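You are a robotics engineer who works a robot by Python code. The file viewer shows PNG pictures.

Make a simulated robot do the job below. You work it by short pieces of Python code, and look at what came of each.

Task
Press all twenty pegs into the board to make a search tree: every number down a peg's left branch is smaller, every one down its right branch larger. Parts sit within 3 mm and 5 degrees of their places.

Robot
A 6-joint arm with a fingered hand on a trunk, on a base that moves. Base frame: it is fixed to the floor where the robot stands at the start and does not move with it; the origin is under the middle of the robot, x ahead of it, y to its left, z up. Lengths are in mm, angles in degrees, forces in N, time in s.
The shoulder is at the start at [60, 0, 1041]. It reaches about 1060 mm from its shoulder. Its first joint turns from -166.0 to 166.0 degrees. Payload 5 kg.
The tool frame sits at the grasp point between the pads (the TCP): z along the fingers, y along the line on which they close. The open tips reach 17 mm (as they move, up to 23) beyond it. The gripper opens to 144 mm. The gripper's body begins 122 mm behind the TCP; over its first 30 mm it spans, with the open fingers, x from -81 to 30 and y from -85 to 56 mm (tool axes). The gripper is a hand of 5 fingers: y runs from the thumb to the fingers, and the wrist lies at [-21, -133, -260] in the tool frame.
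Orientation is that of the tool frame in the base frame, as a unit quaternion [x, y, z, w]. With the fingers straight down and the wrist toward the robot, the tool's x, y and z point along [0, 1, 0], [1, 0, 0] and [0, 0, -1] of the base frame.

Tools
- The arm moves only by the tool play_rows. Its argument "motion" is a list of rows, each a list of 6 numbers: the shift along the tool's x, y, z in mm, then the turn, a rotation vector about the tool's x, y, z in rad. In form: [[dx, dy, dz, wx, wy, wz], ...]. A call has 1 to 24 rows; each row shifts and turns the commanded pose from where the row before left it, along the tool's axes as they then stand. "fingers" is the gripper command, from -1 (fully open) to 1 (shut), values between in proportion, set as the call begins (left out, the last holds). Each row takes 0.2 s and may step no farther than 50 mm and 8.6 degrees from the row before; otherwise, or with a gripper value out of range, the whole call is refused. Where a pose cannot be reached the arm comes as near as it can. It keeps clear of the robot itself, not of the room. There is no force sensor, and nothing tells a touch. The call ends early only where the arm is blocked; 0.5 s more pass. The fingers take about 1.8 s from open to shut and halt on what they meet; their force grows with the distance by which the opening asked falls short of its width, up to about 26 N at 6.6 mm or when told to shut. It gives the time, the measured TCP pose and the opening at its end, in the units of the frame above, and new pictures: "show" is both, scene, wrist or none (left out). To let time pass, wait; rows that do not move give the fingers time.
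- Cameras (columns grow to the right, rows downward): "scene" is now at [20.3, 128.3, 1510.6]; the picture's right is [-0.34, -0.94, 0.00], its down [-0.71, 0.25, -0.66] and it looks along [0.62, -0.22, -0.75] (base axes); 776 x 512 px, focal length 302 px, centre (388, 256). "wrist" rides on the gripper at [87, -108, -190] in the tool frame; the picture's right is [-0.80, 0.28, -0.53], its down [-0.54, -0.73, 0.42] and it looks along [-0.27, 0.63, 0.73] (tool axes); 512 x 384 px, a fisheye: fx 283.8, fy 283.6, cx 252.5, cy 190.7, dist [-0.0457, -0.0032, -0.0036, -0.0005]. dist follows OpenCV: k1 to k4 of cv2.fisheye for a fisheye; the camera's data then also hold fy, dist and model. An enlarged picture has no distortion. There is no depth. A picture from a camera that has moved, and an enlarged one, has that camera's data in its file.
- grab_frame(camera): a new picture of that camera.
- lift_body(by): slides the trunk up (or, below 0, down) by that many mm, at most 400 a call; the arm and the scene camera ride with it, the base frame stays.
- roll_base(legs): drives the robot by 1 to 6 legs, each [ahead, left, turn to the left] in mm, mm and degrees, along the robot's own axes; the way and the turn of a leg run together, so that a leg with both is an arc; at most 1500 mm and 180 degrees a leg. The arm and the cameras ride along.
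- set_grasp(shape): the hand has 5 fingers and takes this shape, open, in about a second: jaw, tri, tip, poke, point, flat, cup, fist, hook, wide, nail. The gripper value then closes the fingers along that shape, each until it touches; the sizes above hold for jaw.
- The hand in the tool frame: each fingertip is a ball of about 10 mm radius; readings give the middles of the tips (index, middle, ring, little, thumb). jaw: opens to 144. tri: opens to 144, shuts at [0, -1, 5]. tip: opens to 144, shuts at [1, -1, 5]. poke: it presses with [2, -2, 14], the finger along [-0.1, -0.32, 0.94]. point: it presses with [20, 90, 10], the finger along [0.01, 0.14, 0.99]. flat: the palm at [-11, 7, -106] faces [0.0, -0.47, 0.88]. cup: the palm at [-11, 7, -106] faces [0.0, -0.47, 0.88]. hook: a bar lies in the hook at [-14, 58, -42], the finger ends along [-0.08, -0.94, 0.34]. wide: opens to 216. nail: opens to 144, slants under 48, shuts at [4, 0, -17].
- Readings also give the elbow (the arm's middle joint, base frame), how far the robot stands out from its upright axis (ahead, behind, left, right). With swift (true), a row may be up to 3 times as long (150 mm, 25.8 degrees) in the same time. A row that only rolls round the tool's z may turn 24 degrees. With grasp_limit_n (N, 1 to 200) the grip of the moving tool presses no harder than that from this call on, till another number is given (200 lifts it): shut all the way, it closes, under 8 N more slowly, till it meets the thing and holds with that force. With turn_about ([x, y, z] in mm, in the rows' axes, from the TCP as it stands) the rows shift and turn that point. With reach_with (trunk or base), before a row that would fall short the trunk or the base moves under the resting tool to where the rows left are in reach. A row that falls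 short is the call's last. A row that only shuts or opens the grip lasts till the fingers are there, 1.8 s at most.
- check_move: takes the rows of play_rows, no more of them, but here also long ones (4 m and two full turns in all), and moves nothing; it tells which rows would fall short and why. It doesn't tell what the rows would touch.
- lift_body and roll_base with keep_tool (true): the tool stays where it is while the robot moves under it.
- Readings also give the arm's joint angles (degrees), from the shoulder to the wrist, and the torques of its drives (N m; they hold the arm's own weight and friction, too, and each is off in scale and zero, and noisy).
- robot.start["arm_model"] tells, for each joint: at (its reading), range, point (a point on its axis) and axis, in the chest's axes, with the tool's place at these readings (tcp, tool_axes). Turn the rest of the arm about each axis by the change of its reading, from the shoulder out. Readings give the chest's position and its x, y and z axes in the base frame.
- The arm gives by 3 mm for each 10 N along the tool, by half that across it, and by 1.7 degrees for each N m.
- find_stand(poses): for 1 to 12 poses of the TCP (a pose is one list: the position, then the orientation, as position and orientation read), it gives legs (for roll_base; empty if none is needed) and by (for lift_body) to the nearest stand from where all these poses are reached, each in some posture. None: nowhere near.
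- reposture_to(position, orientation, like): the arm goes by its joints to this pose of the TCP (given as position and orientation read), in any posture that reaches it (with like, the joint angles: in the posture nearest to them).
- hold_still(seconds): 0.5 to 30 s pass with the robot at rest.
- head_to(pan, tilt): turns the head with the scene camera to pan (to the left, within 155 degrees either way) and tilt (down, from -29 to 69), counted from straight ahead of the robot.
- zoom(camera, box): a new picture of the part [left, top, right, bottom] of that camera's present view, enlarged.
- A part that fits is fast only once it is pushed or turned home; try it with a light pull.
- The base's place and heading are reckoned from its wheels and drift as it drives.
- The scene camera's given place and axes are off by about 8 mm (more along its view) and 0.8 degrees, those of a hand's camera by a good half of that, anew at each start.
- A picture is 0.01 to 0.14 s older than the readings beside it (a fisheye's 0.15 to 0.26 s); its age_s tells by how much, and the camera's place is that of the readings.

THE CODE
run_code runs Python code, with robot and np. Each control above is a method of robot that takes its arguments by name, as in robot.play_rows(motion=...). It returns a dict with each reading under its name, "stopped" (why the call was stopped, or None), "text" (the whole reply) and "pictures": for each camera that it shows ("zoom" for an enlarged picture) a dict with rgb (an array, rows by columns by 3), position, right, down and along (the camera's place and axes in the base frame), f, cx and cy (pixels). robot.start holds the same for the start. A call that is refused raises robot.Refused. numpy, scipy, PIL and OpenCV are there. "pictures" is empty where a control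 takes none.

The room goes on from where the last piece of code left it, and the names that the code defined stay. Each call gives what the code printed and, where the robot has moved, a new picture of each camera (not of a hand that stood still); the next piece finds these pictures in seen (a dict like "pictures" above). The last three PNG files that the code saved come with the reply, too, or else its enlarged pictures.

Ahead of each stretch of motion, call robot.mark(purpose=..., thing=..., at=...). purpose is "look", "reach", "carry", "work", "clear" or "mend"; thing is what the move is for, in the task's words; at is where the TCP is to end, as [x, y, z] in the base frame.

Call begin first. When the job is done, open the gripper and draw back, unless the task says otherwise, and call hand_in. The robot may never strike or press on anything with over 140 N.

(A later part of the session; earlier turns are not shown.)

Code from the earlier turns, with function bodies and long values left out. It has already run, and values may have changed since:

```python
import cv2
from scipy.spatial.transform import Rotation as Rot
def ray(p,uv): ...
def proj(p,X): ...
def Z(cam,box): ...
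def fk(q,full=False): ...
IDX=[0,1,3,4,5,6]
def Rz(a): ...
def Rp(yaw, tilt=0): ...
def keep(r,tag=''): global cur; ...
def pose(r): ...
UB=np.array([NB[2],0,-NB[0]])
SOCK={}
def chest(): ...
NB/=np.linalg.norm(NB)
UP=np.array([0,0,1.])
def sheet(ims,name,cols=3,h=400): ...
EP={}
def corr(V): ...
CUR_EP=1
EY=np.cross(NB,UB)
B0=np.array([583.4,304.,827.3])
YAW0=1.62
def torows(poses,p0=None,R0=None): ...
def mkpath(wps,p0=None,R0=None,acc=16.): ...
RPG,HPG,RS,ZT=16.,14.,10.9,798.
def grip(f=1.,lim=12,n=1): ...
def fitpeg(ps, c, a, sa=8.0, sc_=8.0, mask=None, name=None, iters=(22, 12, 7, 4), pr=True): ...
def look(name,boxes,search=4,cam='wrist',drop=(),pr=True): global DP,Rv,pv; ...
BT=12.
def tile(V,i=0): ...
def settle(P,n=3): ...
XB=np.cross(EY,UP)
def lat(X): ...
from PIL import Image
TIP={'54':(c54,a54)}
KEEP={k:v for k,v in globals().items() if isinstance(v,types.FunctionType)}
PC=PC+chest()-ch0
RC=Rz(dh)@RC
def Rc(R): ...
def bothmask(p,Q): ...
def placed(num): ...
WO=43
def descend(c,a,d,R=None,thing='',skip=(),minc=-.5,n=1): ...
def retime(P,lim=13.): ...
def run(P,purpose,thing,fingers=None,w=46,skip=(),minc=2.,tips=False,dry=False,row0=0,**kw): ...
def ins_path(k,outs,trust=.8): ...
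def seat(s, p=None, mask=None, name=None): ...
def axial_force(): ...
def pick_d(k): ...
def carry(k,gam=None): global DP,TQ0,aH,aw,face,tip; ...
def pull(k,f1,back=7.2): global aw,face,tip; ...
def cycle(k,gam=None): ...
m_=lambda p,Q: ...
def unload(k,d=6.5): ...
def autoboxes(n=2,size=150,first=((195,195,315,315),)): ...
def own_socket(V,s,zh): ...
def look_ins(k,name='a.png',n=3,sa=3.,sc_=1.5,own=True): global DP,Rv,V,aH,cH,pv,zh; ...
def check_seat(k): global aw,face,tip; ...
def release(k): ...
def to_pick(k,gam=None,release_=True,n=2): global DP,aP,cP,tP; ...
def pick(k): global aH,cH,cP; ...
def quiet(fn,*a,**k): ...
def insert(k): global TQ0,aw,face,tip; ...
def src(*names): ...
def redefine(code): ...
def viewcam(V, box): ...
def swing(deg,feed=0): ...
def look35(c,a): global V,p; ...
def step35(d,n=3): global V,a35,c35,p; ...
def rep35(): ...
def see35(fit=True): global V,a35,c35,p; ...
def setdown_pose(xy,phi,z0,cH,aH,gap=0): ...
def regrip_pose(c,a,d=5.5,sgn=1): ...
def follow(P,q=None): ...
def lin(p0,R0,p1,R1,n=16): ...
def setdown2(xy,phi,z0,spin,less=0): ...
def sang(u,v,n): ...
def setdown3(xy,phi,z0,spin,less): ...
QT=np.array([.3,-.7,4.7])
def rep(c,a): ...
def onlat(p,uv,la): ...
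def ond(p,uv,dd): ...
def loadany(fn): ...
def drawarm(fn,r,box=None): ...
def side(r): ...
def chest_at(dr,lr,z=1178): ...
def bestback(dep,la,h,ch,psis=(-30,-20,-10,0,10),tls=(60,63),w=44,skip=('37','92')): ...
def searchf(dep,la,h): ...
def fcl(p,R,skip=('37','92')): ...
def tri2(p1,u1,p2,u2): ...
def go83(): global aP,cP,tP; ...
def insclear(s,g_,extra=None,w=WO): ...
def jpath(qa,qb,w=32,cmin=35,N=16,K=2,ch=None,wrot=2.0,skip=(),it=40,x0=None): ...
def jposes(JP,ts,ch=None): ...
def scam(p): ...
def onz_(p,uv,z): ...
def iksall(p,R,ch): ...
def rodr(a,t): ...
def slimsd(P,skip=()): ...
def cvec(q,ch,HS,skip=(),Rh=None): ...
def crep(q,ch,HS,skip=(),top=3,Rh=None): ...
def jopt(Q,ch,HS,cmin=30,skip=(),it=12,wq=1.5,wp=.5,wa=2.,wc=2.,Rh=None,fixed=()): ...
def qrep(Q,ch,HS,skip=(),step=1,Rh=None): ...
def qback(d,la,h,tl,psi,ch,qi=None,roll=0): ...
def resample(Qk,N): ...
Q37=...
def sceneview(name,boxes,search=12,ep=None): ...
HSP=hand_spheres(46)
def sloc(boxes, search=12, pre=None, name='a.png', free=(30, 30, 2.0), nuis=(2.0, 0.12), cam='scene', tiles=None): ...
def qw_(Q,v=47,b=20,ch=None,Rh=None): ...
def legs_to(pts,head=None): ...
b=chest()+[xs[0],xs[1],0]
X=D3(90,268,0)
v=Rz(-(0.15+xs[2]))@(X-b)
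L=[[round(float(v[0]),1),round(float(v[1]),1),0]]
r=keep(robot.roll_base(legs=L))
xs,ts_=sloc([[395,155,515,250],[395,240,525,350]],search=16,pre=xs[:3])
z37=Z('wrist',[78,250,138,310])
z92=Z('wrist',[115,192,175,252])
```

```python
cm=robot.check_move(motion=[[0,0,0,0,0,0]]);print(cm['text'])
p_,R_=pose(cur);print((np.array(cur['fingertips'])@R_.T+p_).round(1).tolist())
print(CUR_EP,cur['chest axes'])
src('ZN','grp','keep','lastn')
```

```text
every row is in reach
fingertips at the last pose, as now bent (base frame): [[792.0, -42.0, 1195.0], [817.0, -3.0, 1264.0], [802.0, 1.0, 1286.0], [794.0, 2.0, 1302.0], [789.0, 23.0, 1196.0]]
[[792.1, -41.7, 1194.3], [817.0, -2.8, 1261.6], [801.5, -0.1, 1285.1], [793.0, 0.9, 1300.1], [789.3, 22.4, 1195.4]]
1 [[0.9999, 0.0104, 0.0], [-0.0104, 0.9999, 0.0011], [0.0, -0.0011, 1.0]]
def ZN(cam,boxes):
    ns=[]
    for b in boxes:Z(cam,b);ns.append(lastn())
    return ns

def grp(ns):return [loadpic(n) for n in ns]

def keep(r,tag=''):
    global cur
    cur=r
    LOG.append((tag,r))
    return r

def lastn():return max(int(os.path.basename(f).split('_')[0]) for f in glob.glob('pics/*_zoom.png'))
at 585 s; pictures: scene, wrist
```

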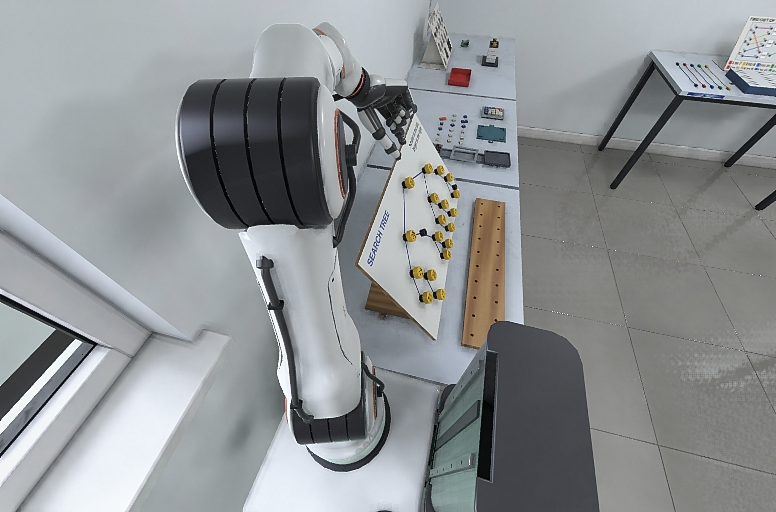

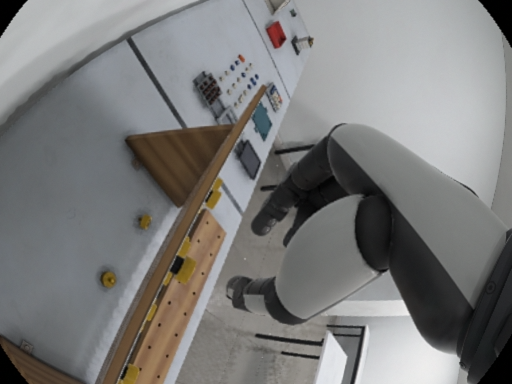

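```python
redefine('''
def keep(r,tag=''):
    global cur
    r=dict(r);e=EP.get(CUR_EP,np.zeros(3));Q=Rz(e[2]);t=np.array([e[0],e[1],0])
    r['raw']={k:r[k] for k in('position','orientation','chest position')}
    for k in('position','chest position','elbow'):r[k]=(Q@np.array(r[k],float)+t).round(1).tolist()
    r['orientation']=(Rot.from_matrix(Q)*Rot.from_quat(r['orientation'])).as_quat().tolist()
    cur=r;LOG.append((tag,r));return r
''')
redefine('''
def mark(purpose,thing,at):
    e=EP.get(CUR_EP,np.zeros(3));robot.mark(purpose=purpose,thing=thing,at=(Rz(-e[2])@(np.array(at,float)-[e[0],e[1],0])).round(1).tolist())
''')
redefine('''
def anchor(x,c0):
    global CUR_EP,PC,RC
    raw=dict(cur);raw.update(cur.get('raw',{}));Q=Rz(x[2]);t=c0-Q@c0+[x[0],x[1],0];CUR_EP+=1;EP[CUR_EP]=np.array([t[0],t[1],x[2]]);keep(raw);PC,RC=pose(cur)
''')
redefine('''
def run(P,purpose,thing,fingers=None,w=46,skip=(),minc=2.,tips=False,dry=False,row0=0,**kw):
    guard()
    q=np.array(cur['joint angles'],float)
    for p,R in P[:row0]:q,e=ik(p+DP,R,chest(),q)
    Q,E,Wc=vet([(p+DP,R) for p,R in P[row0:]],w=w,skip=skip,tips=tips,q=q)
    dq=np.abs(np.diff(Q,axis=0)).max()
    if E>1 or Wc[0][0]<minc or dq>19:raise RuntimeError('vet failed E %.1f dq %.0f'%(E,dq))
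    if dry:return Q
    mark(purpose,thing,P[-1][0])
    return play(P,fingers,**kw)
''')
redefine('''
def release(k):
    mark('clear','peg '+k,PC+NB*6)
    _play([(PC+NB*1.,RC),(PC+NB*3.5,RC),(PC+NB*7,RC)],fw(WO))
    if cur['opening']<38:raise RuntimeError('not open')
''')
for n in('keep','run','release'):
    if n in KEEP:KEEP[n]=globals()[n]
anchor(xs,chest());DP=np.zeros(3);print(EP,PC,dlh(chest()))
T_=fk(np.array(cur['joint angles']));print('fk vs reading',T_[:3,3]+chest()-PC,np.degrees(Rot.from_matrix(T_[:3,:3]@RC.T).as_rotvec()))
V=look('WB1',[[130,200,230,300],[110,280,210,380],[78,250,138,310],[115,192,175,252],[110,110,240,240],[0,0,200,200],[0,290,94,384]])
c37,a37=fitpeg(tile(V,2),*TIP['37'],sa=1.,sc_=6,name='a.png');print(dlh(c37))
c92,a92=fitpeg(tile(V,3),*TIP['92'],sa=6.,sc_=6,name='b.png');print(dlh(c92-7*a92),np.degrees(np.arccos(a92[2])),sang(-XB,a92,UP))
```

```text
{0: array([-0.7, -0.3,  0. ]), 2: array([-9.7, -1.6, -0.5])} [ 783.6  -19.4 1198.6] [88.6, 266.2, 364.2]
fk vs reading [-1.7 -1.3  1.4] [ 0.   0.2 -0.1]
pnp 18 rms 0.63 [1.17, 2.26, 1.49, -0.1, 0.02, -0.1] sd [0.66, 0.46, 0.67, 0.03, 0.07, 0.03]
vis [ 784.6  -17.7 1201.3] DP [1.  1.7 2.7] dR [-0.29, 0.24, -0.08] ['hb6', 'hf7', 'hf8', 'hb9', 'hf9', 'hb10', 'hf10', 'hb3', 'hf3', 'hb4', 'hf4', 'hb5', 'hf5', 'hf6', 'hb1', 'hf1', 'hb2', 'hf2']
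peg face [666.5  -7.9 799.8] mid [666.5  -7.9 806.8] axis [0.005, 0.003, -1.0] n 64 rms 0.76 sd [0.72, 0.27, 1.17, 0.74, 0.55]
[67.0, -319.9, -0.3]
peg face [ 659.6 -169.   817.2] mid [ 664.3 -168.6  812. ] axis [-0.67, -0.053, 0.741] n 120 rms 0.56 sd [0.39, 0.36, 0.68, 0.14, 0.14]
[59.2, -480.4, 11.9] 42.207309272334086 2.573418874768052
at 585 s; pictures: a.png, b.png
```

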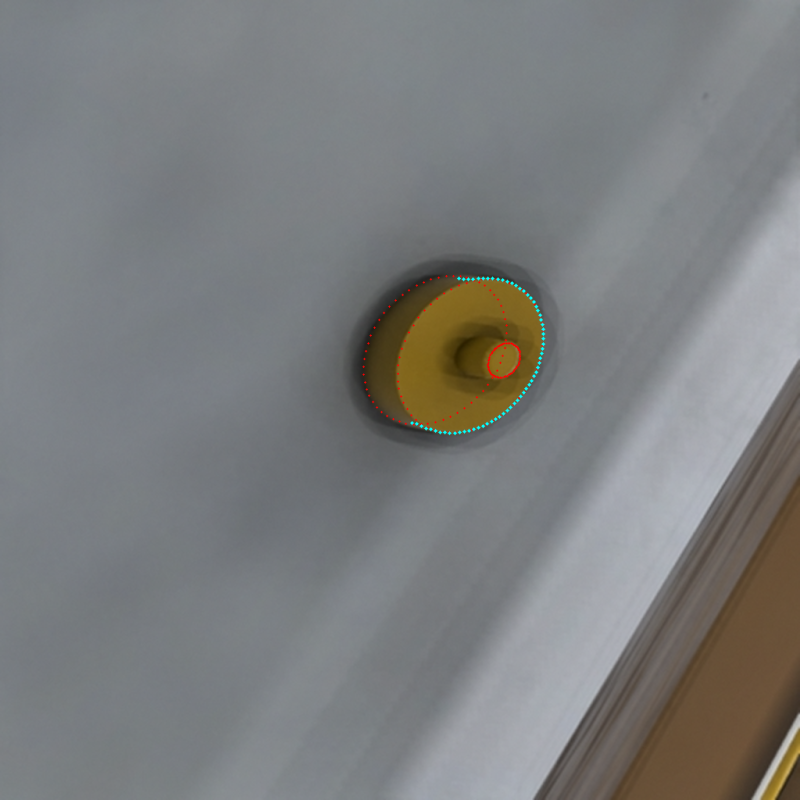

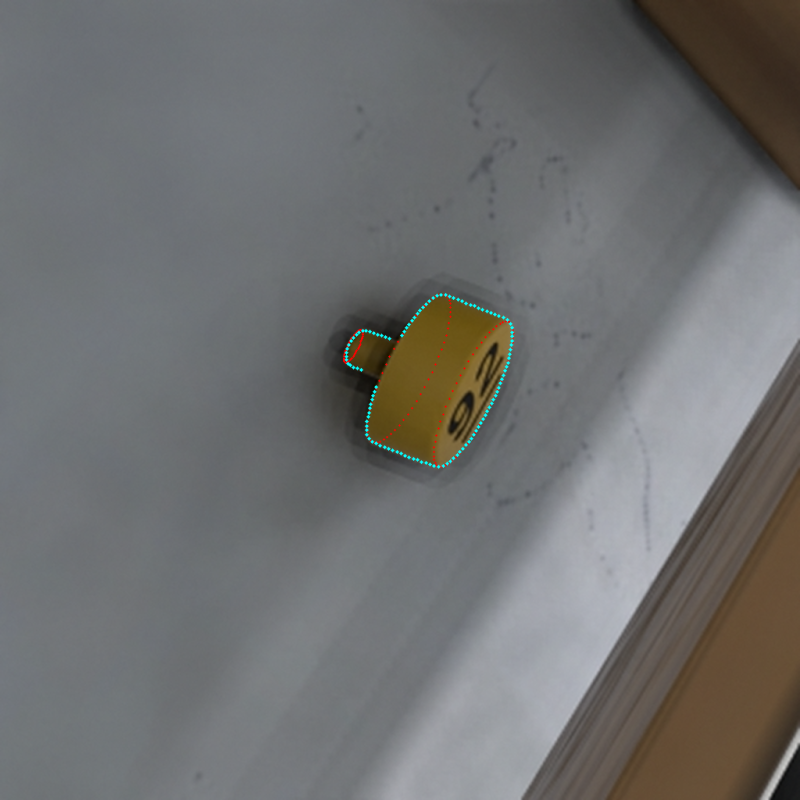

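```python
TIP['37']=(D3(67,-320,0),-UP);c92,a92=tp_([61,-478.5,-2.5]);TIP['92']=(c92,a92)
CHL=chest().copy();CHF=np.array([-115.9,-0.1,1163.])
S_,n_=HSP;print([(n,s.round(1).tolist()) for n,s in zip(n_,S_) if n in('tip','nail','iDIP','tIP')])
print('RRRR-RRRL',np.linalg.norm(SOCK['RRRR']-SOCK['RRRL']))
for la in(-140,-265,-390):
  for yaw in(-70,-100,-130,-160):
    for th in(66,76):
        R_=Rp(YAW0+yaw,-th);p_=D3(-140,la,18+13)-R_@QT
        sol=[(q[IDX].round().tolist(),[c for c in crep(q,CHL,HSP,top=4) if c[2] not in('tip','nail')][:1]) for q in iksall(p_,R_,CHL) if q[5]<0]
        if th==76:
            R2=Rp(YAW0+yaw,43.3);p2=D3(-140,la,18+17)-R2@QT
            s2=[(q[IDX].round().tolist(),[c for c in crep(q,CHL,HSP,top=4) if c[2] not in('tip','nail')][:1]) for q in iksall(p2,R2,CHL) if q[5]<0]
        print(la,yaw,th,sol,('\n      regrip',s2) if th==76 else '')
```

```text
[('tip', [0.7, 32.6, 7.2, 9.6]), ('tip', [0.0, -33.1, 6.7, 12.2]), ('nail', [0.7, 38.1, 11.1, 4.0]), ('nail', [0.0, -38.1, 11.5, 5.0]), ('iDIP', [-5.5, 51.3, -11.2, 3.2]), ('iDIP', [-5.5, 49.9, -7.1, 3.2]), ('iDIP', [-5.5, 46.4, -4.5, 3.2]), ('iDIP', [-5.5, 42.0, -4.5, 3.2]), ('iDIP', [-5.5, 38.5, -7.1, 3.2]), ('iDIP', [-5.5, 37.1, -11.2, 3.2]), ('iDIP', [-5.5, 38.5, -15.4, 3.2]), ('iDIP', [-5.5, 42.0, -18.0, 3.2]), ('iDIP', [-5.5, 46.4, -18.0, 3.2]), ('iDIP', [-5.5, 49.9, -15.4, 3.2]), ('iDIP', [8.5, 51.3, -11.2, 3.2]), ('iDIP', [8.5, 49.9, -7.1, 3.2]), ('iDIP', [8.5, 46.4, -4.5, 3.2]), ('iDIP', [8.5, 42.0, -4.5, 3.2]), ('iDIP', [8.5, 38.5, -7.1, 3.2]), ('iDIP', [8.5, 37.1, -11.2, 3.2]), ('iDIP', [8.5, 38.5, -15.4, 3.2]), ('iDIP', [8.5, 42.0, -18.0, 3.2]), ('iDIP', [8.5, 46.4, -18.0, 3.2]), ('iDIP', [8.5, 49.9, -15.4, 3.2]), ('tIP', [-7.5, -33.9, -22.0, 3.2]), ('tIP', [-7.5, -35.7, -16.4, 3.2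]), ('tIP', [-7.5, -40.5, -12.9, 3.2]), ('tIP', [-7.5, -46.4, -12.9, 3.2]), ('tIP', [-7.5, -51.1, -16.4, 3.2]), ('tIP', [-7.5, -52.9, -22.0, 3.2]), ('tIP', [-7.5, -51.1, -27.6, 3.2]), ('tIP', [-7.5, -46.4, -31.0, 3.2]), ('tIP', [-7.5, -40.5, -31.0, 3.2]), ('tIP', [-7.5, -35.7, -27.6, 3.2]), ('tIP', [9.5, -33.9, -22.0, 3.2]), ('tIP', [9.5, -35.7, -16.4, 3.2]), ('tIP', [9.5, -40.5, -12.9, 3.2]), ('tIP', [9.5, -46.4, -12.9, 3.2]), ('tIP', [9.5, -51.1, -16.4, 3.2]), ('tIP', [9.5, -52.9, -22.0, 3.2]), ('tIP', [9.5, -51.1, -27.6, 3.2]), ('tIP', [9.5, -46.4, -31.0, 3.2]), ('tIP', [9.5, -40.5, -31.0, 3.2]), ('tIP', [9.5, -35.7, -27.6, 3.2])]
RRRR-RRRL 48.065201019562295
-140 -70 66 [([145.0, 81.0, 53.0, -86.0, -126.0, 154.0], [(-13, 'table', 'little')])] 
-140 -70 76 [] ('\n      regrip', [([127.0, 31.0, 145.0, -2.0, -59.0, -40.0], [(23, 'board', 'cam')])])
-140 -100 66 [([154.0, 67.0, 86.0, -84.0, -96.0, 130.0], [(-13, 'table', 'little')])] 
-140 -100 76 [([155.0, 74.0, 79.0, -78.0, -107.0, 141.0], [(-24, 'table', 'little')])] ('\n      regrip', [([107.0, 32.0, 140.0, 52.0, -56.0, -49.0], [(-31, 'gusL', 'cam')])])
-140 -130 66 [([158.0, 58.0, 114.0, -60.0, -83.0, 108.0], [(-13, 'table', 'little')])] 
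-140 -130 76 [([160.0, 65.0, 108.0, -57.0, -94.0, 116.0], [(-24, 'table', 'little')])] ('\n      regrip', [([99.0, 38.0, 124.0, 102.0, -59.0, -64.0], [(-37, 'pegs', 'wrist')])])
-140 -160 66 [([152.0, 56.0, 135.0, -14.0, -94.0, 96.0], [(-19, 'rack', 'little')])] 
-140 -160 76 [([154.0, 64.0, 129.0, -13.0, -107.0, 105.0], [(-24, 'table', 'little')])] ('\n      regrip', [([100.0, 47.0, 103.0, 139.0, -76.0, -69.0], [(-38, 'pegs', 'cam')])])
-265 -70 66 [] 
-265 -70 76 [] ('\n      regrip', [([115.0, 36.0, 128.0, 5.0, -45.0, -44.0], [(-19, 'pegs', 'cam')])])
-265 -100 66 [([143.0, 73.0, 71.0, -78.0, -93.0, 140.0], [(-13, 'table', 'little')])] 
-265 -100 76 [([144.0, 81.0, 62.0, -71.0, -104.0, 150.0], [(-24, 'table', 'little')])] ('\n      regrip', [([101.0, 40.0, 119.0, 65.0, -46.0, -66.0], [(-21, 'pegs', 'cam')])])
-265 -130 66 [([144.0, 61.0, 104.0, -51.0, -77.0, 113.0], [(-13, 'table', 'little')])] 
-265 -130 76 [([145.0, 68.0, 98.0, -47.0, -88.0, 121.0], [(-24, 'table', 'little')])] ('\n      regrip', [([96.0, 48.0, 100.0, 115.0, -61.0, -81.0], [(-37, 'pegs', 'wrist')])])
-265 -160 66 [([133.0, 56.0, 124.0, -1.0, -85.0, 99.0], [(-19, 'rack', 'little')])] 
-265 -160 76 [([135.0, 64.0, 120.0, 1.0, -99.0, 110.0], [(-27, 'rack', 'back')])] ('\n      regrip', [([98.0, 61.0, 74.0, 150.0, -88.0, -78.0], [(-38, 'pegs', 'cam')])])
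-390 -70 66 [] 
-390 -70 76 [] ('\n      regrip', [([109.0, 45.0, 107.0, 11.0, -31.0, -51.0], [(-19, 'pegs', 'cam')])])
-390 -100 66 [([135.0, 87.0, 41.0, -77.0, -91.0, 156.0], [(-13, 'table', 'little')])] 
-390 -100 76 [([136.0, 101.0, 21.0, -68.0, -101.0, 171.0], [(-24, 'table', 'little')])] ('\n      regrip', [([98.0, 50.0, 95.0, 83.0, -40.0, -88.0], [(-21, 'pegs', 'cam')])])
-390 -130 66 [([133.0, 66.0, 87.0, -48.0, -68.0, 119.0], [(-13, 'table', 'little')])] 
-390 -130 76 [([135.0, 73.0, 82.0, -43.0, -79.0, 127.0], [(-24, 'table', 'little')])] ('\n      regrip', [([95.0, 63.0, 69.0, 129.0, -67.0, -97.0], [(-37, 'pegs', 'wrist')])])
-390 -160 66 [([122.0, 59.0, 109.0, 3.0, -70.0, 98.0], [(-19, 'rack', 'little')])] 
-390 -160 76 [([123.0, 66.0, 105.0, 6.0, -83.0, 108.0], [(-27, 'rack', 'back')])] ('\n      regrip', [])
at 585 s; pictures: none, as the robot has not moved
```

```python
pw=tile(V,5);pg=tile(V,4);sheet([pw['rgb'],pg['rgb']],'a.png',2,700)
qc=np.array(cur['joint angles'],float);qH=qback(110,-320,30,60,0,CHL)
Q37=jopt(resample([qc,*Q37[7:-1],qH],15),CHL,HSP,cmin=40,skip=['37'],it=10);qrep(Q37,CHL,HSP,['37'])
for tl in(60,62):
    for psi in(-5,0,5):qrep([qback(67,-320,12,tl,psi,CHL)],CHL,HSP,['37'])
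print([(n,s.round(0).tolist()) for n,s in zip(n_,S_) if n in('cam','little')])
```

```text
[180.0, -336.0, 396.0] tilt 31 [71.0, 7.0, 99.0, 150.0, -60.0, -135.0] [(58, 'wall', 'cam'), (58, 'board', 'tip'), (95, 'pegs', 'tip')]
[206.0, -340.0, 387.0] tilt 30 [69.0, 5.0, 104.0, 144.0, -51.0, -135.0] [(46, 'board', 'tip'), (48, 'wall', 'cam'), (96, 'pegs', 'tip')]
[230.0, -344.0, 376.0] tilt 30 [68.0, 3.0, 108.0, 138.0, -42.0, -136.0] [(40, 'board', 'tip'), (41, 'wall', 'cam'), (95, 'wall', 'fore')]
[251.0, -345.0, 361.0] tilt 31 [67.0, 3.0, 112.0, 132.0, -35.0, -136.0] [(38, 'board', 'tip'), (38, 'wall', 'cam'), (93, 'wall', 'fore')]
[265.0, -344.0, 338.0] tilt 32 [67.0, 3.0, 115.0, 125.0, -30.0, -135.0] [(35, 'board', 'tip'), (37, 'wall', 'cam'), (87, 'wall', 'idx')]
[268.0, -341.0, 308.0] tilt 34 [66.0, 6.0, 116.0, 119.0, -28.0, -133.0] [(37, 'board', 'tip'), (38, 'wall', 'cam'), (77, 'wall', 'idx')]
[263.0, -338.0, 275.0] tilt 37 [65.0, 9.0, 117.0, 113.0, -29.0, -129.0] [(40, 'wall', 'cam'), (42, 'board', 'tIP'), (62, 'board', 'ring')]
[253.0, -336.0, 240.0] tilt 40 [65.0, 13.0, 118.0, 108.0, -32.0, -125.0] [(41, 'wall', 'cam'), (44, 'board', 'little'), (53, 'board', 'tIP')]
[240.0, -333.0, 206.0] tilt 43 [64.0, 18.0, 117.0, 105.0, -36.0, -119.0] [(39, 'board', 'little'), (42, 'wall', 'wrist'), (62, 'wall', 'fore')]
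[223.0, -331.0, 172.0] tilt 46 [64.0, 23.0, 117.0, 102.0, -40.0, -113.0] [(38, 'board', 'heel'), (38, 'wall', 'wrist'), (58, 'wall', 'fore')]
[203.0, -329.0, 139.0] tilt 49 [64.0, 28.0, 116.0, 100.0, -46.0, -106.0] [(38, 'wall', 'wrist'), (38, 'board', 'heel'), (57, 'wall', 'fore')]
[180.0, -327.0, 109.0] tilt 51 [65.0, 34.0, 114.0, 100.0, -51.0, -98.0] [(38, 'wall', 'wrist'), (49, 'board', 'heel'), (57, 'wall', 'fore')]
[157.0, -325.0, 82.0] tilt 54 [65.0, 40.0, 112.0, 100.0, -58.0, -90.0] [(40, 'wall', 'wrist'), (50, 'board', 'little'), (58, 'wall', 'fore')]
[133.0, -323.0, 56.0] tilt 57 [66.0, 46.0, 110.0, 100.0, -65.0, -82.0] [(42, 'table', 'tip'), (43, 'wall', 'wrist'), (47, 'board', 'little')]
[110.0, -320.0, 30.0] tilt 60 [66.0, 52.0, 107.0, 101.0, -72.0, -73.0] [(17, 'table', 'tip'), (30, 'table', 'cam'), (45, 'board', 'little')]
[67.0, -320.0, 12.0] tilt 60 [71.0, 55.0, 104.0, 101.0, -72.0, -73.0] [(-1, 'table', 'tip'), (12, 'table', 'cam'), (18, 'board', 'little')]
[67.0, -320.0, 12.0] tilt 60 [71.0, 54.0, 108.0, 94.0, -71.0, -70.0] [(-1, 'table', 'tip'), (12, 'table', 'cam'), (17, 'board', 'fore')]
[67.0, -320.0, 12.0] tilt 60 [72.0, 52.0, 112.0, 86.0, -70.0, -67.0] [(-1, 'table', 'tip'), (8, 'board', 'fore'), (12, 'table', 'cam')]
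[67.0, -320.0, 12.0] tilt 62 [70.0, 56.0, 103.0, 102.0, -75.0, -73.0] [(-1, 'table', 'tip'), (5, 'table', 'cam'), (22, 'board', 'little')]
[67.0, -320.0, 12.0] tilt 62 [71.0, 55.0, 107.0, 95.0, -73.0, -70.0] [(-1, 'table', 'tip'), (5, 'table', 'cam'), (22, 'board', 'fore')]
[67.0, -320.0, 12.0] tilt 62 [71.0, 54.0, 111.0, 88.0, -72.0, -67.0] [(-1, 'table', 'tip'), (5, 'table', 'cam'), (12, 'board', 'fore')]
[('little', [-64.0, 21.0, -62.0, 12.0]), ('little', [-60.0, 8.0, -67.0, 12.0]), ('little', [-56.0, -4.0, -73.0, 12.0]), ('little', [-64.0, 21.0, -62.0, 12.0]), ('little', [-64.0, 25.0, -81.0, 13.0]), ('little', [-65.0, 28.0, -99.0, 14.0]), ('little', [-65.0, 32.0, -118.0, 15.0]), ('cam', [88.0, -113.0, -198.0, 25.0]), ('cam', [20.0, -95.0, -205.0, 12.0]), ('cam', [48.0, -102.0, -202.0, 12.0]), ('cam', [75.0, -110.0, -200.0, 12.0])]
at 585 s; pictures: a.png
```

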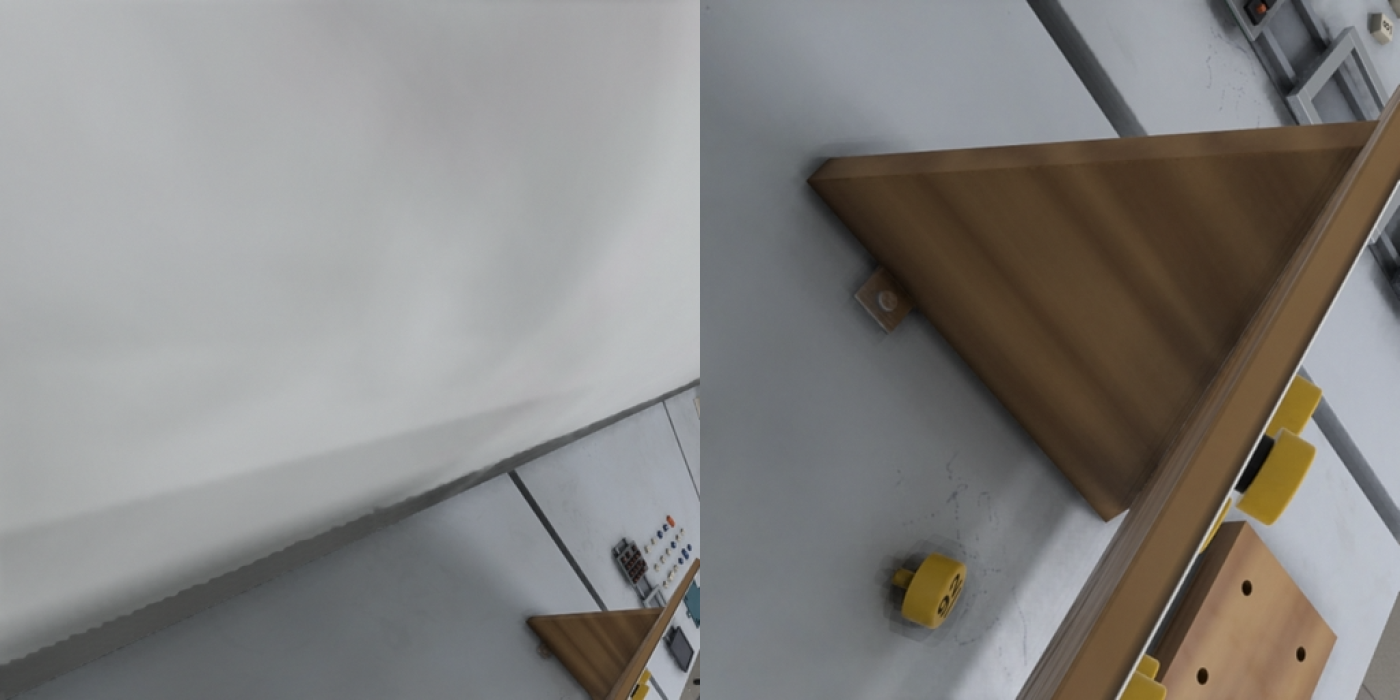

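```python
k_=700/512
LM={}
for n,uv in dict(rear=(106,181),front=(406,520),screw=(186,299)).items():LM[n]=onz_(pg,np.array(uv)/k_,ZT+(3 if n=='screw' else 0));print(n,dlh(LM[n]))
for uv in[(20,698),(512,473),(690,392)]:print('back edge',dlh(onz_(pw,np.array(uv)/k_,ZT)))
print('gusset top',dlh(onlat(pg,np.array((660,147))/k_,lat(LM['rear']))))
# board's top edge
pt=tile(V,0);
for uv in[(352,0),(60,400)]:
    o,d=ray(pt,np.array(uv,float));X=o+d*((B0-BT*NB-o)@NB)/(d@NB);print('top back edge',dlh(X),(X-B0)@UB)
```

```text
rear [219.6, -581.8, 0.0]
front [-8.7, -583.2, 0.0]
screw [160.5, -570.2, 3.0]
back edge [417.5, -219.3, 0.0]
back edge [415.4, -770.0, 0.0]
back edge [410.0, -1909.3, 0.0]
gusset top [172.2, -581.8, 268.4]
top back edge [202.7, -389.0, 315.0] 353.3447507884684
top back edge [-926.6, -712.3, -1297.5] -1615.26542460013
at 585 s; pictures: none, as the robot has not moved
```

```python
qH=qback(110,-318,30,61,-3,CHL);Q37=jopt(np.vstack([Q37[:-1],qH]),CHL,HSP,cmin=40,skip=['37'],it=6)
def armvet(P,HS_=None,skip=(),top=4):
    HS_=HSP if HS_ is None else HS_;q=np.array(cur['joint angles'],float);best={}
    for i,(p,R) in enumerate(P):
        q,e=fastik(p+DP,R,chest(),q);c,lab=cvec(q,chest(),HS_,skip)
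        for d,l in zip(c,lab):
            if (l[0],l[2]) not in best or d<best[(l[0],l[2])][0]:best[(l[0],l[2])]=(round(float(d),1),l[0],str(l[1]),i)
    o=sorted(best.values())[:top];print('arm+hand',o);return o
DP=np.array([1.,1.5,2.5])
W=qw_(Q37[2:-1:2],32,25)+qw_(Q37[-1:],22,0);P=settle(retime(mkpath(W,acc=10.)));armvet(P,skip=['37'])
print(robot.check_move(motion=torows([(w[0],w[1]) for w in W]))['text'][:200])
run(P,'reach','peg 37',w=WO+2,skip=['37'],minc=10)
zq=Z('wrist',[180,150,320,290])
```

```text
arm+hand [(17.1, 'table', 'tip', 21), (26.6, 'table', 'cam', 21), (31.4, 'board', 'tip', 4), (34.6, 'board', 'heel', 10)]
every row is in reach
fingertips at the last pose, as now bent (base frame): [[716.0, -30.0, 829.0], [774.0, 7.0, 874.0], [773.0, 11.0, 901.0], [774.0, 13.0, 919.0], [717.0, 35.0, 829.0]]
22 rows; ik err 0.0 max dq [1. 5. 4. 8. 7. 7.] min|J6| 29 end [ 66.  54. 104. 106. -75. -75.] 
   clear [(22.3, 'table', 'idx', 18), (31.6, 'board', 'tip', 4), (37.5, 'wall', 'cam', 5), (59.8, 'sT', 'little', 10)]
t 590.2 pos [712.   -7.  831.7] err [-0.4 -0.2  1.6] ang 0.45 open 44.0 q [ 66.  54. 104. 105. -75. -74.] chest z 1164.3
at 590 s; pictures: scene, wrist, 1191_zoom.png
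```

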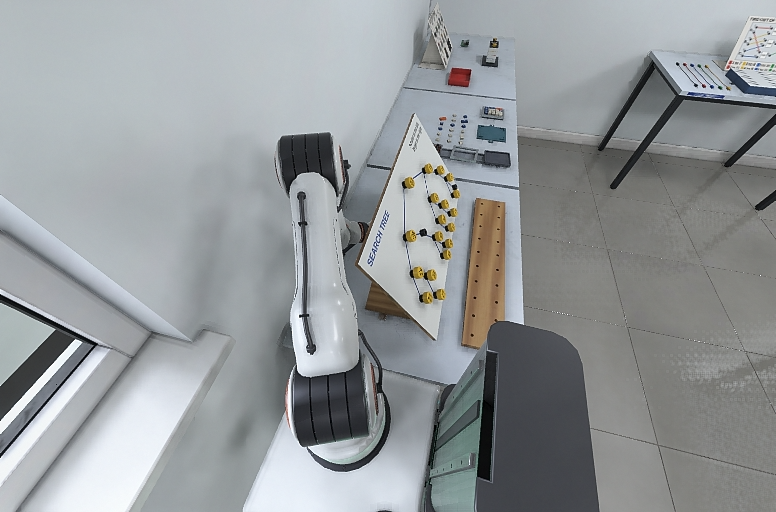

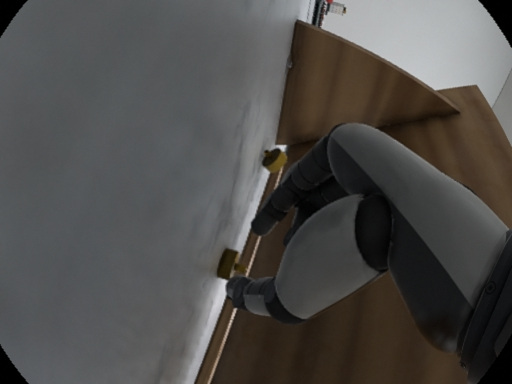

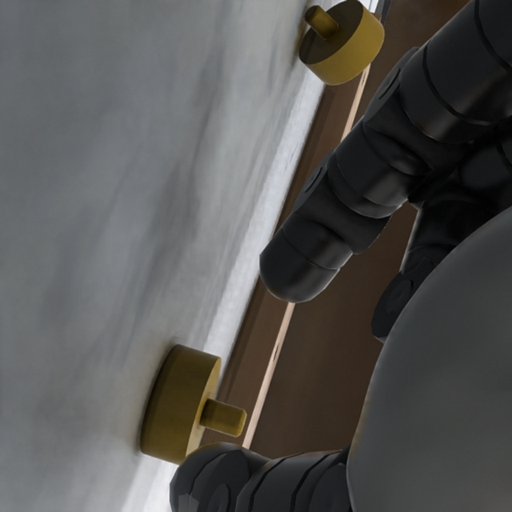

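```python
def rawz(box):
    p=Z('wrist',box);Vv=dict(cam='wrist',epoch=CUR_EP,pos=p['position'],R=np.array([p['right'],p['down'],p['along']]).T);q=dict(p);q.update(corr(Vv));return q
def bright(p,g_=1.9):
    q={k:v for k,v in p.items() if not k.startswith('C')};q['rgb']=np.clip(p['rgb'].astype(float)*g_,0,255).astype(np.uint8);return q
z1=rawz([200,234,262,296]);z2=rawz([252,138,296,182]);z3=rawz([262,0,332,160])
pm,Rm=pose(cur)
c1,a1=fitpeg(bright(z1),*TIP['37'],sa=.7,sc_=6,name='a.png');print(dlh(c1))
c2,a2=fitpeg(bright(z2),*TIP['92'],sa=4,sc_=6,name='b.png');print(dlh(c2-7*a2),np.degrees(np.arccos(a2[2])),sang(-XB,a2,UP))
im=bright(z3,1.6)['rgb']
for X in LM.values():
    u=proj(z3,X)[0];cv2.circle(im,(int(u[0]),int(u[1])),2,(255,0,0),-1)
Image.fromarray(im).resize((1000,1000*im.shape[0]//im.shape[1])).save('c.png')
```

```text
peg face [666.   -7.7 801.1] mid [666.   -7.8 808.1] axis [-0.0, 0.006, -1.0] n 71 rms 0.61 sd [0.52, 0.21, 0.06, 0.27, 0.19]
[66.4, -319.7, 1.0]
peg face [ 663.8 -166.3  820.4] mid [ 668.9 -165.   815.9] axis [-0.732, -0.192, 0.653] n 69 rms 1.11 sd [0.65, 0.66, 0.08, 0.4, 0.5]
[63.9, -476.9, 15.8] 49.22573641739042 12.753912701235667
at 590 s; pictures: a.png, b.png, c.png
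```

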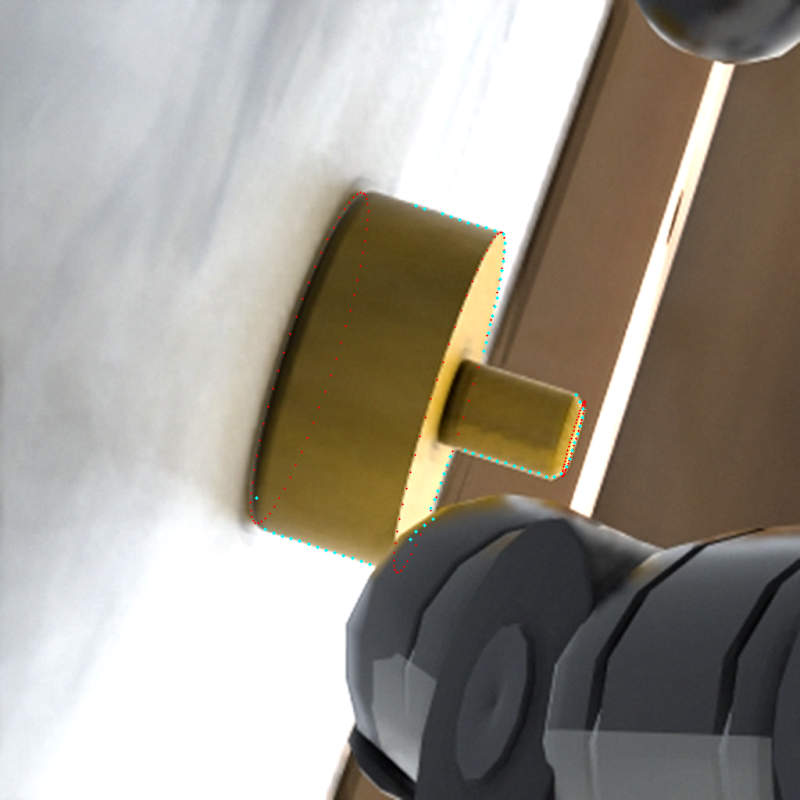

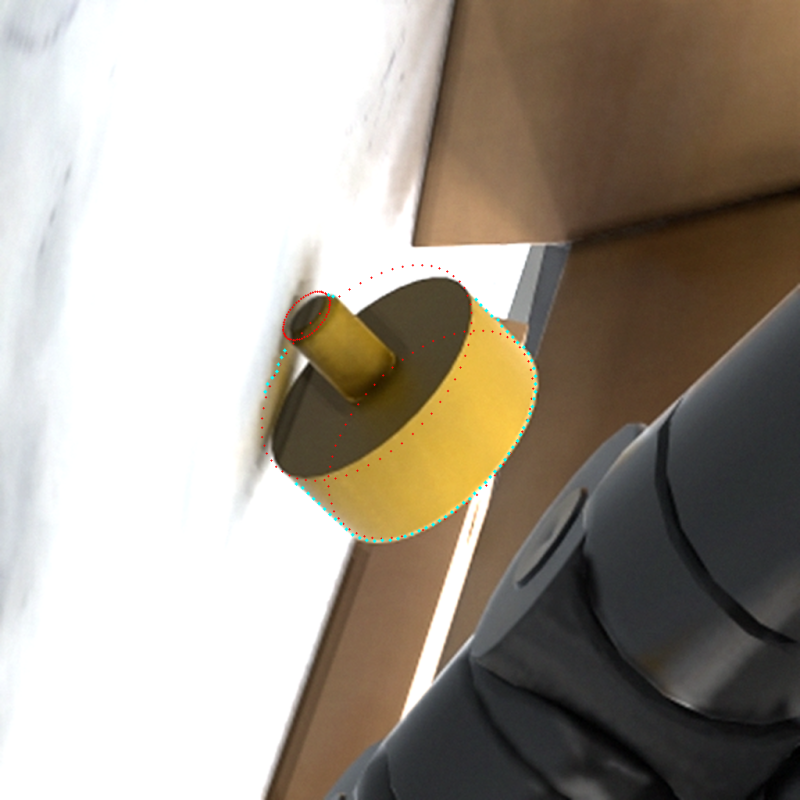

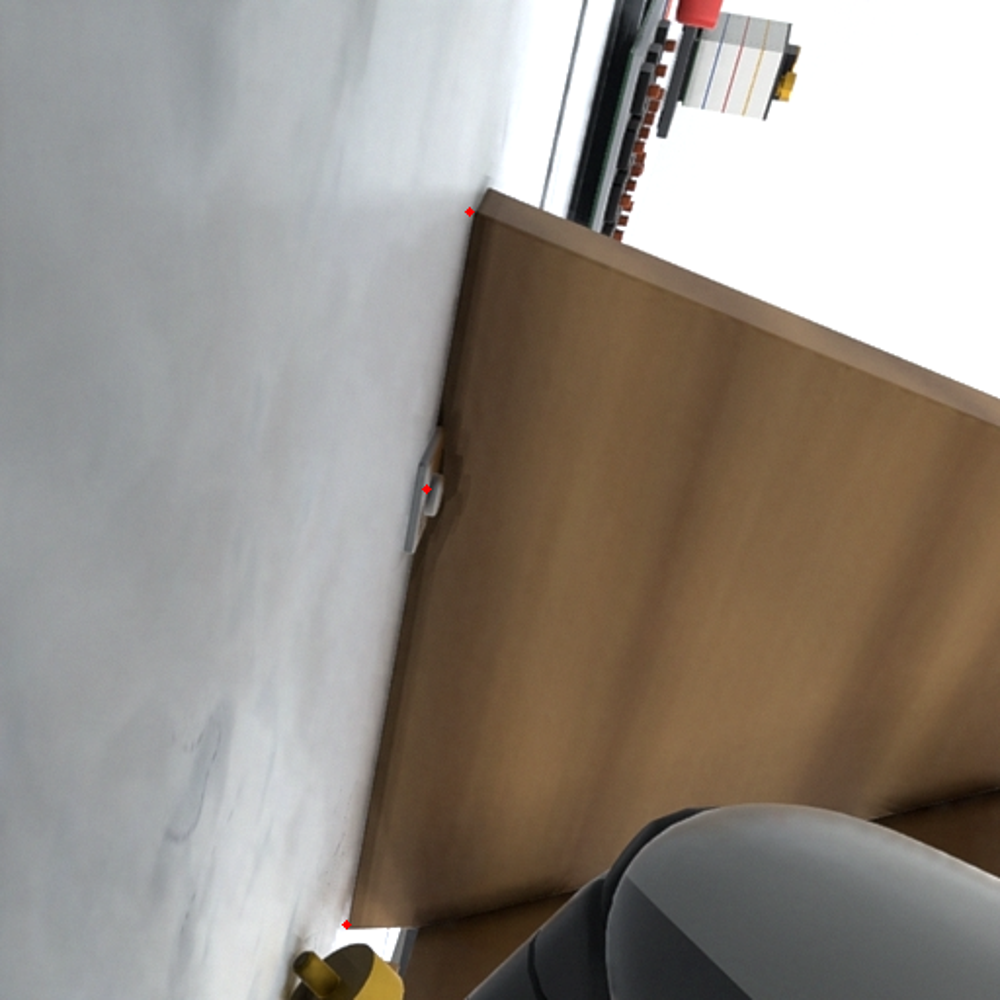

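```python
def rel_go(targets,purpose,thing,skip,n=3,minc=-3,w=WO+2):
    # targets: (point for QT in the frame of the readings, speed, blend)
    pm,Rm=pose(cur);off=PC-(pm+Rm@QT)
    P=settle(mkpath([(X+off,RC,v,b) for X,v,b in targets],acc=8.),n);armvet(P,skip=skip,top=3);return run(P,purpose,thing,w=w,skip=skip,minc=minc)
DP=pm-PC+[0,0,-1.]
zh_=Rm[:,2].copy();zh_[2]=0;zh_/=np.linalg.norm(zh_)
rel_go([(c1+UP*17-zh_*14,14,8),(c1+UP*13.4,6,0)],'reach','peg 37',['37'])
z1=rawz([215,225,290,300]);pm,Rm=pose(cur)
c1b,a1=fitpeg(bright(z1,1.5),c1,-UP,sa=.7,sc_=2,name='a.png',iters=(12,7,4));print(dlh(c1b))
for i in(0,4):print('ball - peg',(np.array([XB,EY,UP])@(pm+Rm@np.array(cur['fingertips'][i])-c1b)).round(1))
```

```text
arm+hand [(0.4, 'table', 'tip', 5), (9.9, 'table', 'cam', 5), (19.4, 'board', 'little', 5)]
9 rows; ik err 0.0 max dq [1. 0. 0. 2. 1. 1.] min|J6| 73 end [ 71.  55. 106.  99. -73. -72.] 
   clear [(5.6, 'table', 'idx', 5), (19.4, 'board', 'little', 5), (33.5, 'sRLL', 'little', 5), (48.1, 'wall', 'wrist', 0)]
t 592.1 pos [668.8  -7.4 816.6] err [-1.5  0.9  1.2] ang 0.35 open 44.0 q [ 71.  55. 106.  99. -73. -72.] chest z 1164.3
peg face [665.6  -8.7 799.7] mid [665.6  -8.7 806.7] axis [-0.003, -0.001, -1.0] n 16 rms 0.45 sd [1.62, 0.79, 0.07, 0.68, 0.65]
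[66.0, -320.6, -0.4]
ball - peg [ -3.2 -29.7  15. ]
ball - peg [ 1.3 34.3 15.1]
at 592 s; pictures: scene, wrist, a.png
```

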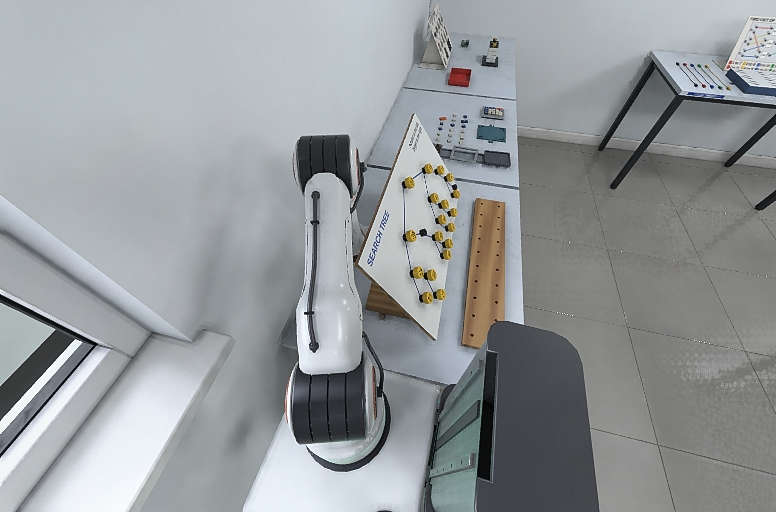

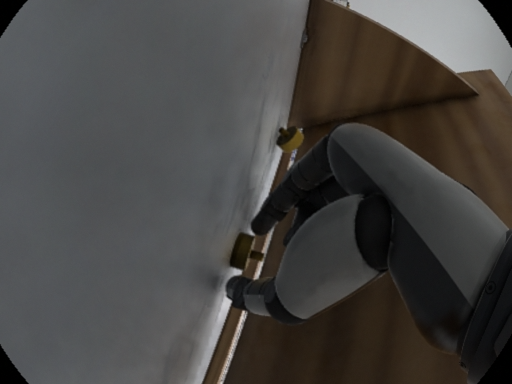

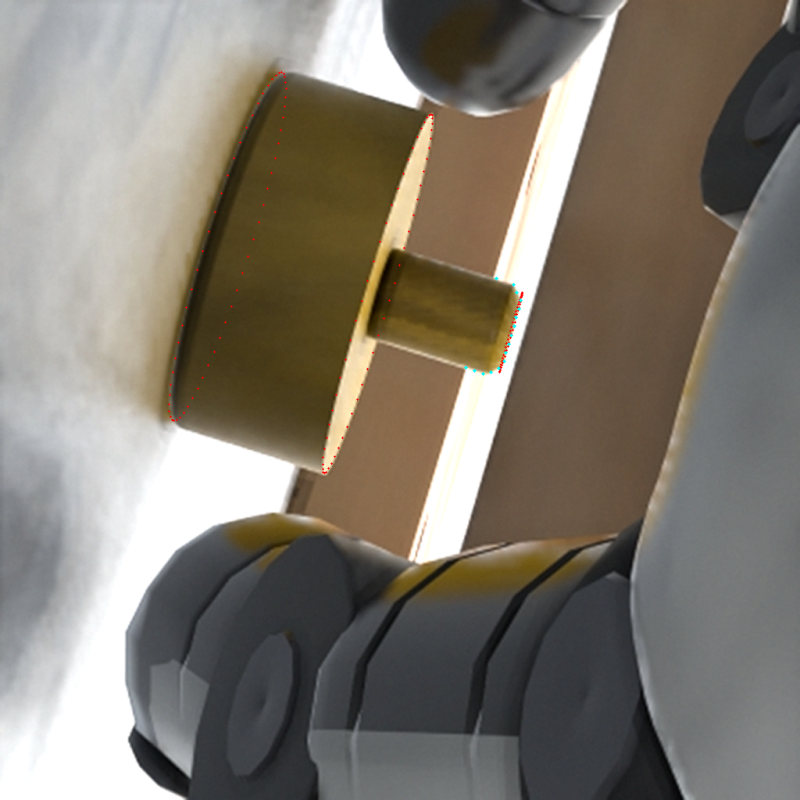

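```python
P=settle([(PC+np.array([0,0,-1.8])-EY*1.8,RC)],3);run(P,'reach','peg 37',w=WO+2,skip=['37'],minc=-3)
z1=rawz([215,225,290,300]);pm,Rm=pose(cur)
c1c,a1=fitpeg(bright(z1,1.7),c1b,-UP,sa=.7,sc_=2,name='a.png',iters=(12,7,4));print(dlh(c1c))
for i in(0,4):print('ball - peg',(np.array([XB,EY,UP])@(pm+Rm@np.array(cur['fingertips'][i])-c1c)).round(1))
```

```text
4 rows; ik err 0.0 max dq [0. 0. 1. 0. 0. 0.] min|J6| 73 end [ 71.  55. 105.  99. -73. -72.] 
   clear [(3.8, 'table', 'idx', 0), (20.4, 'board', 'little', 0), (34.0, 'sRLL', 'little', 0)]
t 593.0 pos [668.4  -9.3 815.3] err [-2.   0.8  1.7] ang 0.45 open 44.0 q [ 71.  55. 105.  99. -73. -72.] chest z 1164.3
peg face [663.7  -8.3 799.7] mid [663.6  -8.3 806.7] axis [0.011, 0.002, -1.0] n 27 rms 0.72 sd [1.27, 0.7, 0.06, 0.63, 0.47]
[64.1, -320.1, -0.4]
ball - peg [ -1.7 -32.1  13.7]
ball - peg [ 2.7 32.  13.8]
at 593 s; pictures: scene, wrist, a.png
```

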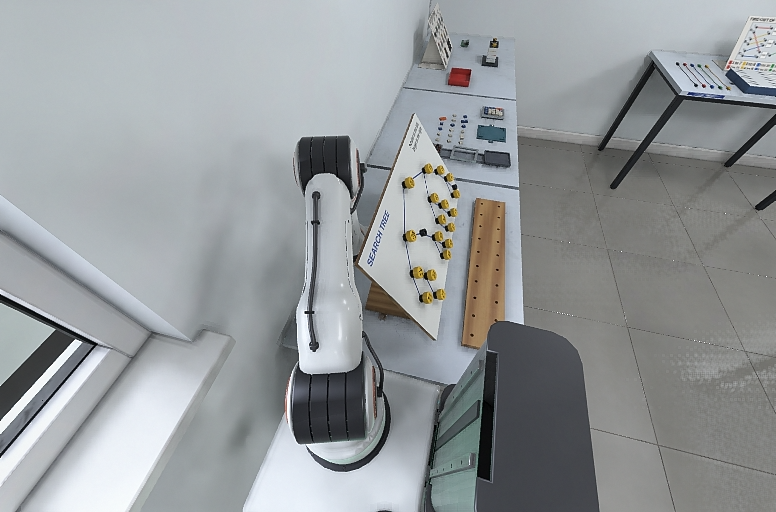

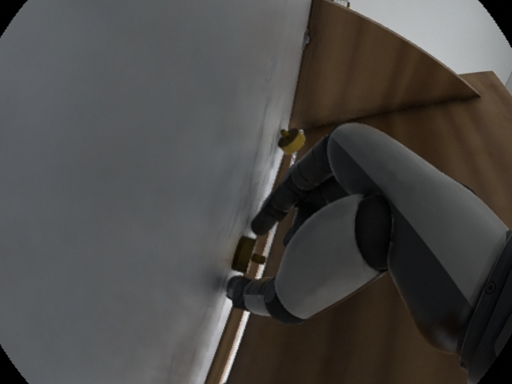

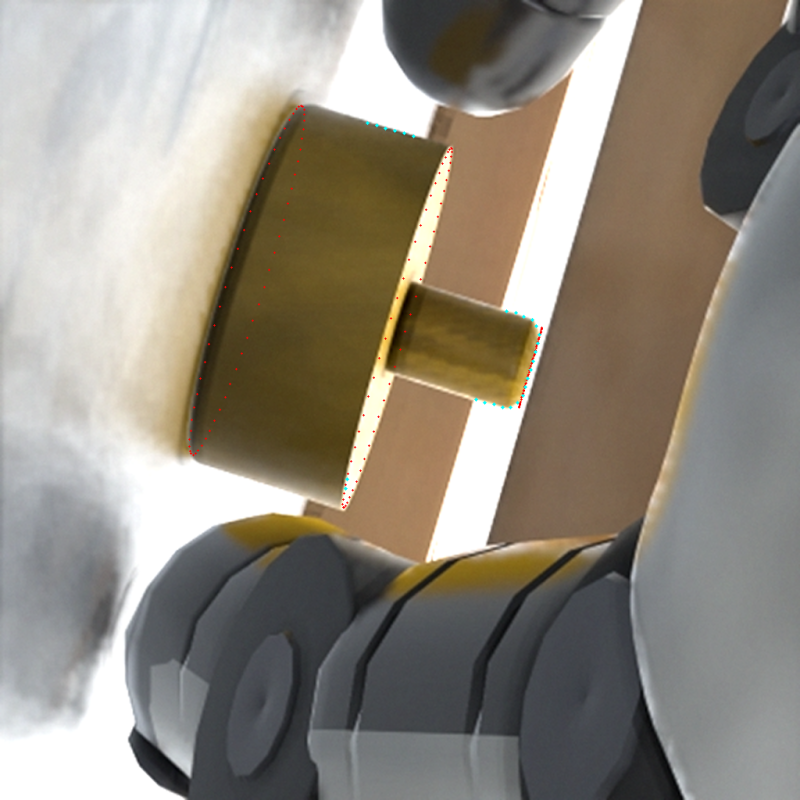

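```python
mark('reach','peg 37',PC)
r=keep(robot.play_rows(motion=torows([(PC-UP*.5,RC)]*2),fingers=1.,grasp_limit_n=12));PC=PC-UP*.5;print(r['opening'],r['fingertips'][0],r['fingertips'][4],r['stopped'])
r=grip(1.,12,1) if r['opening']>34 else r
z1=rawz([215,225,290,300]);pm,Rm=pose(cur)
c1d,a1=fitpeg(bright(z1,1.7),c1c,-UP,sa=2,sc_=2,name='a.png',iters=(12,7,4));print(dlh(c1d))
for i in(0,4):print('ball - peg',(np.array([XB,EY,UP])@(pm+Rm@np.array(cur['fingertips'][i])-c1d)).round(1))
```

```text
30.7 [0.9, 23.9, 5.3] [0.0, -23.2, 3.8] None
peg face [671.7  -7.6 799.4] mid [671.6  -7.7 806.4] axis [0.011, 0.013, -1.0] n 38 rms 1.20 sd [1.24, 0.53, 0.13, 0.27, 0.25]
[72.1, -319.8, -0.7]
ball - peg [ -8.8 -25.2  12.6]
ball - peg [-5.4 21.8 14. ]
at 595 s; pictures: scene, wrist, a.png
```

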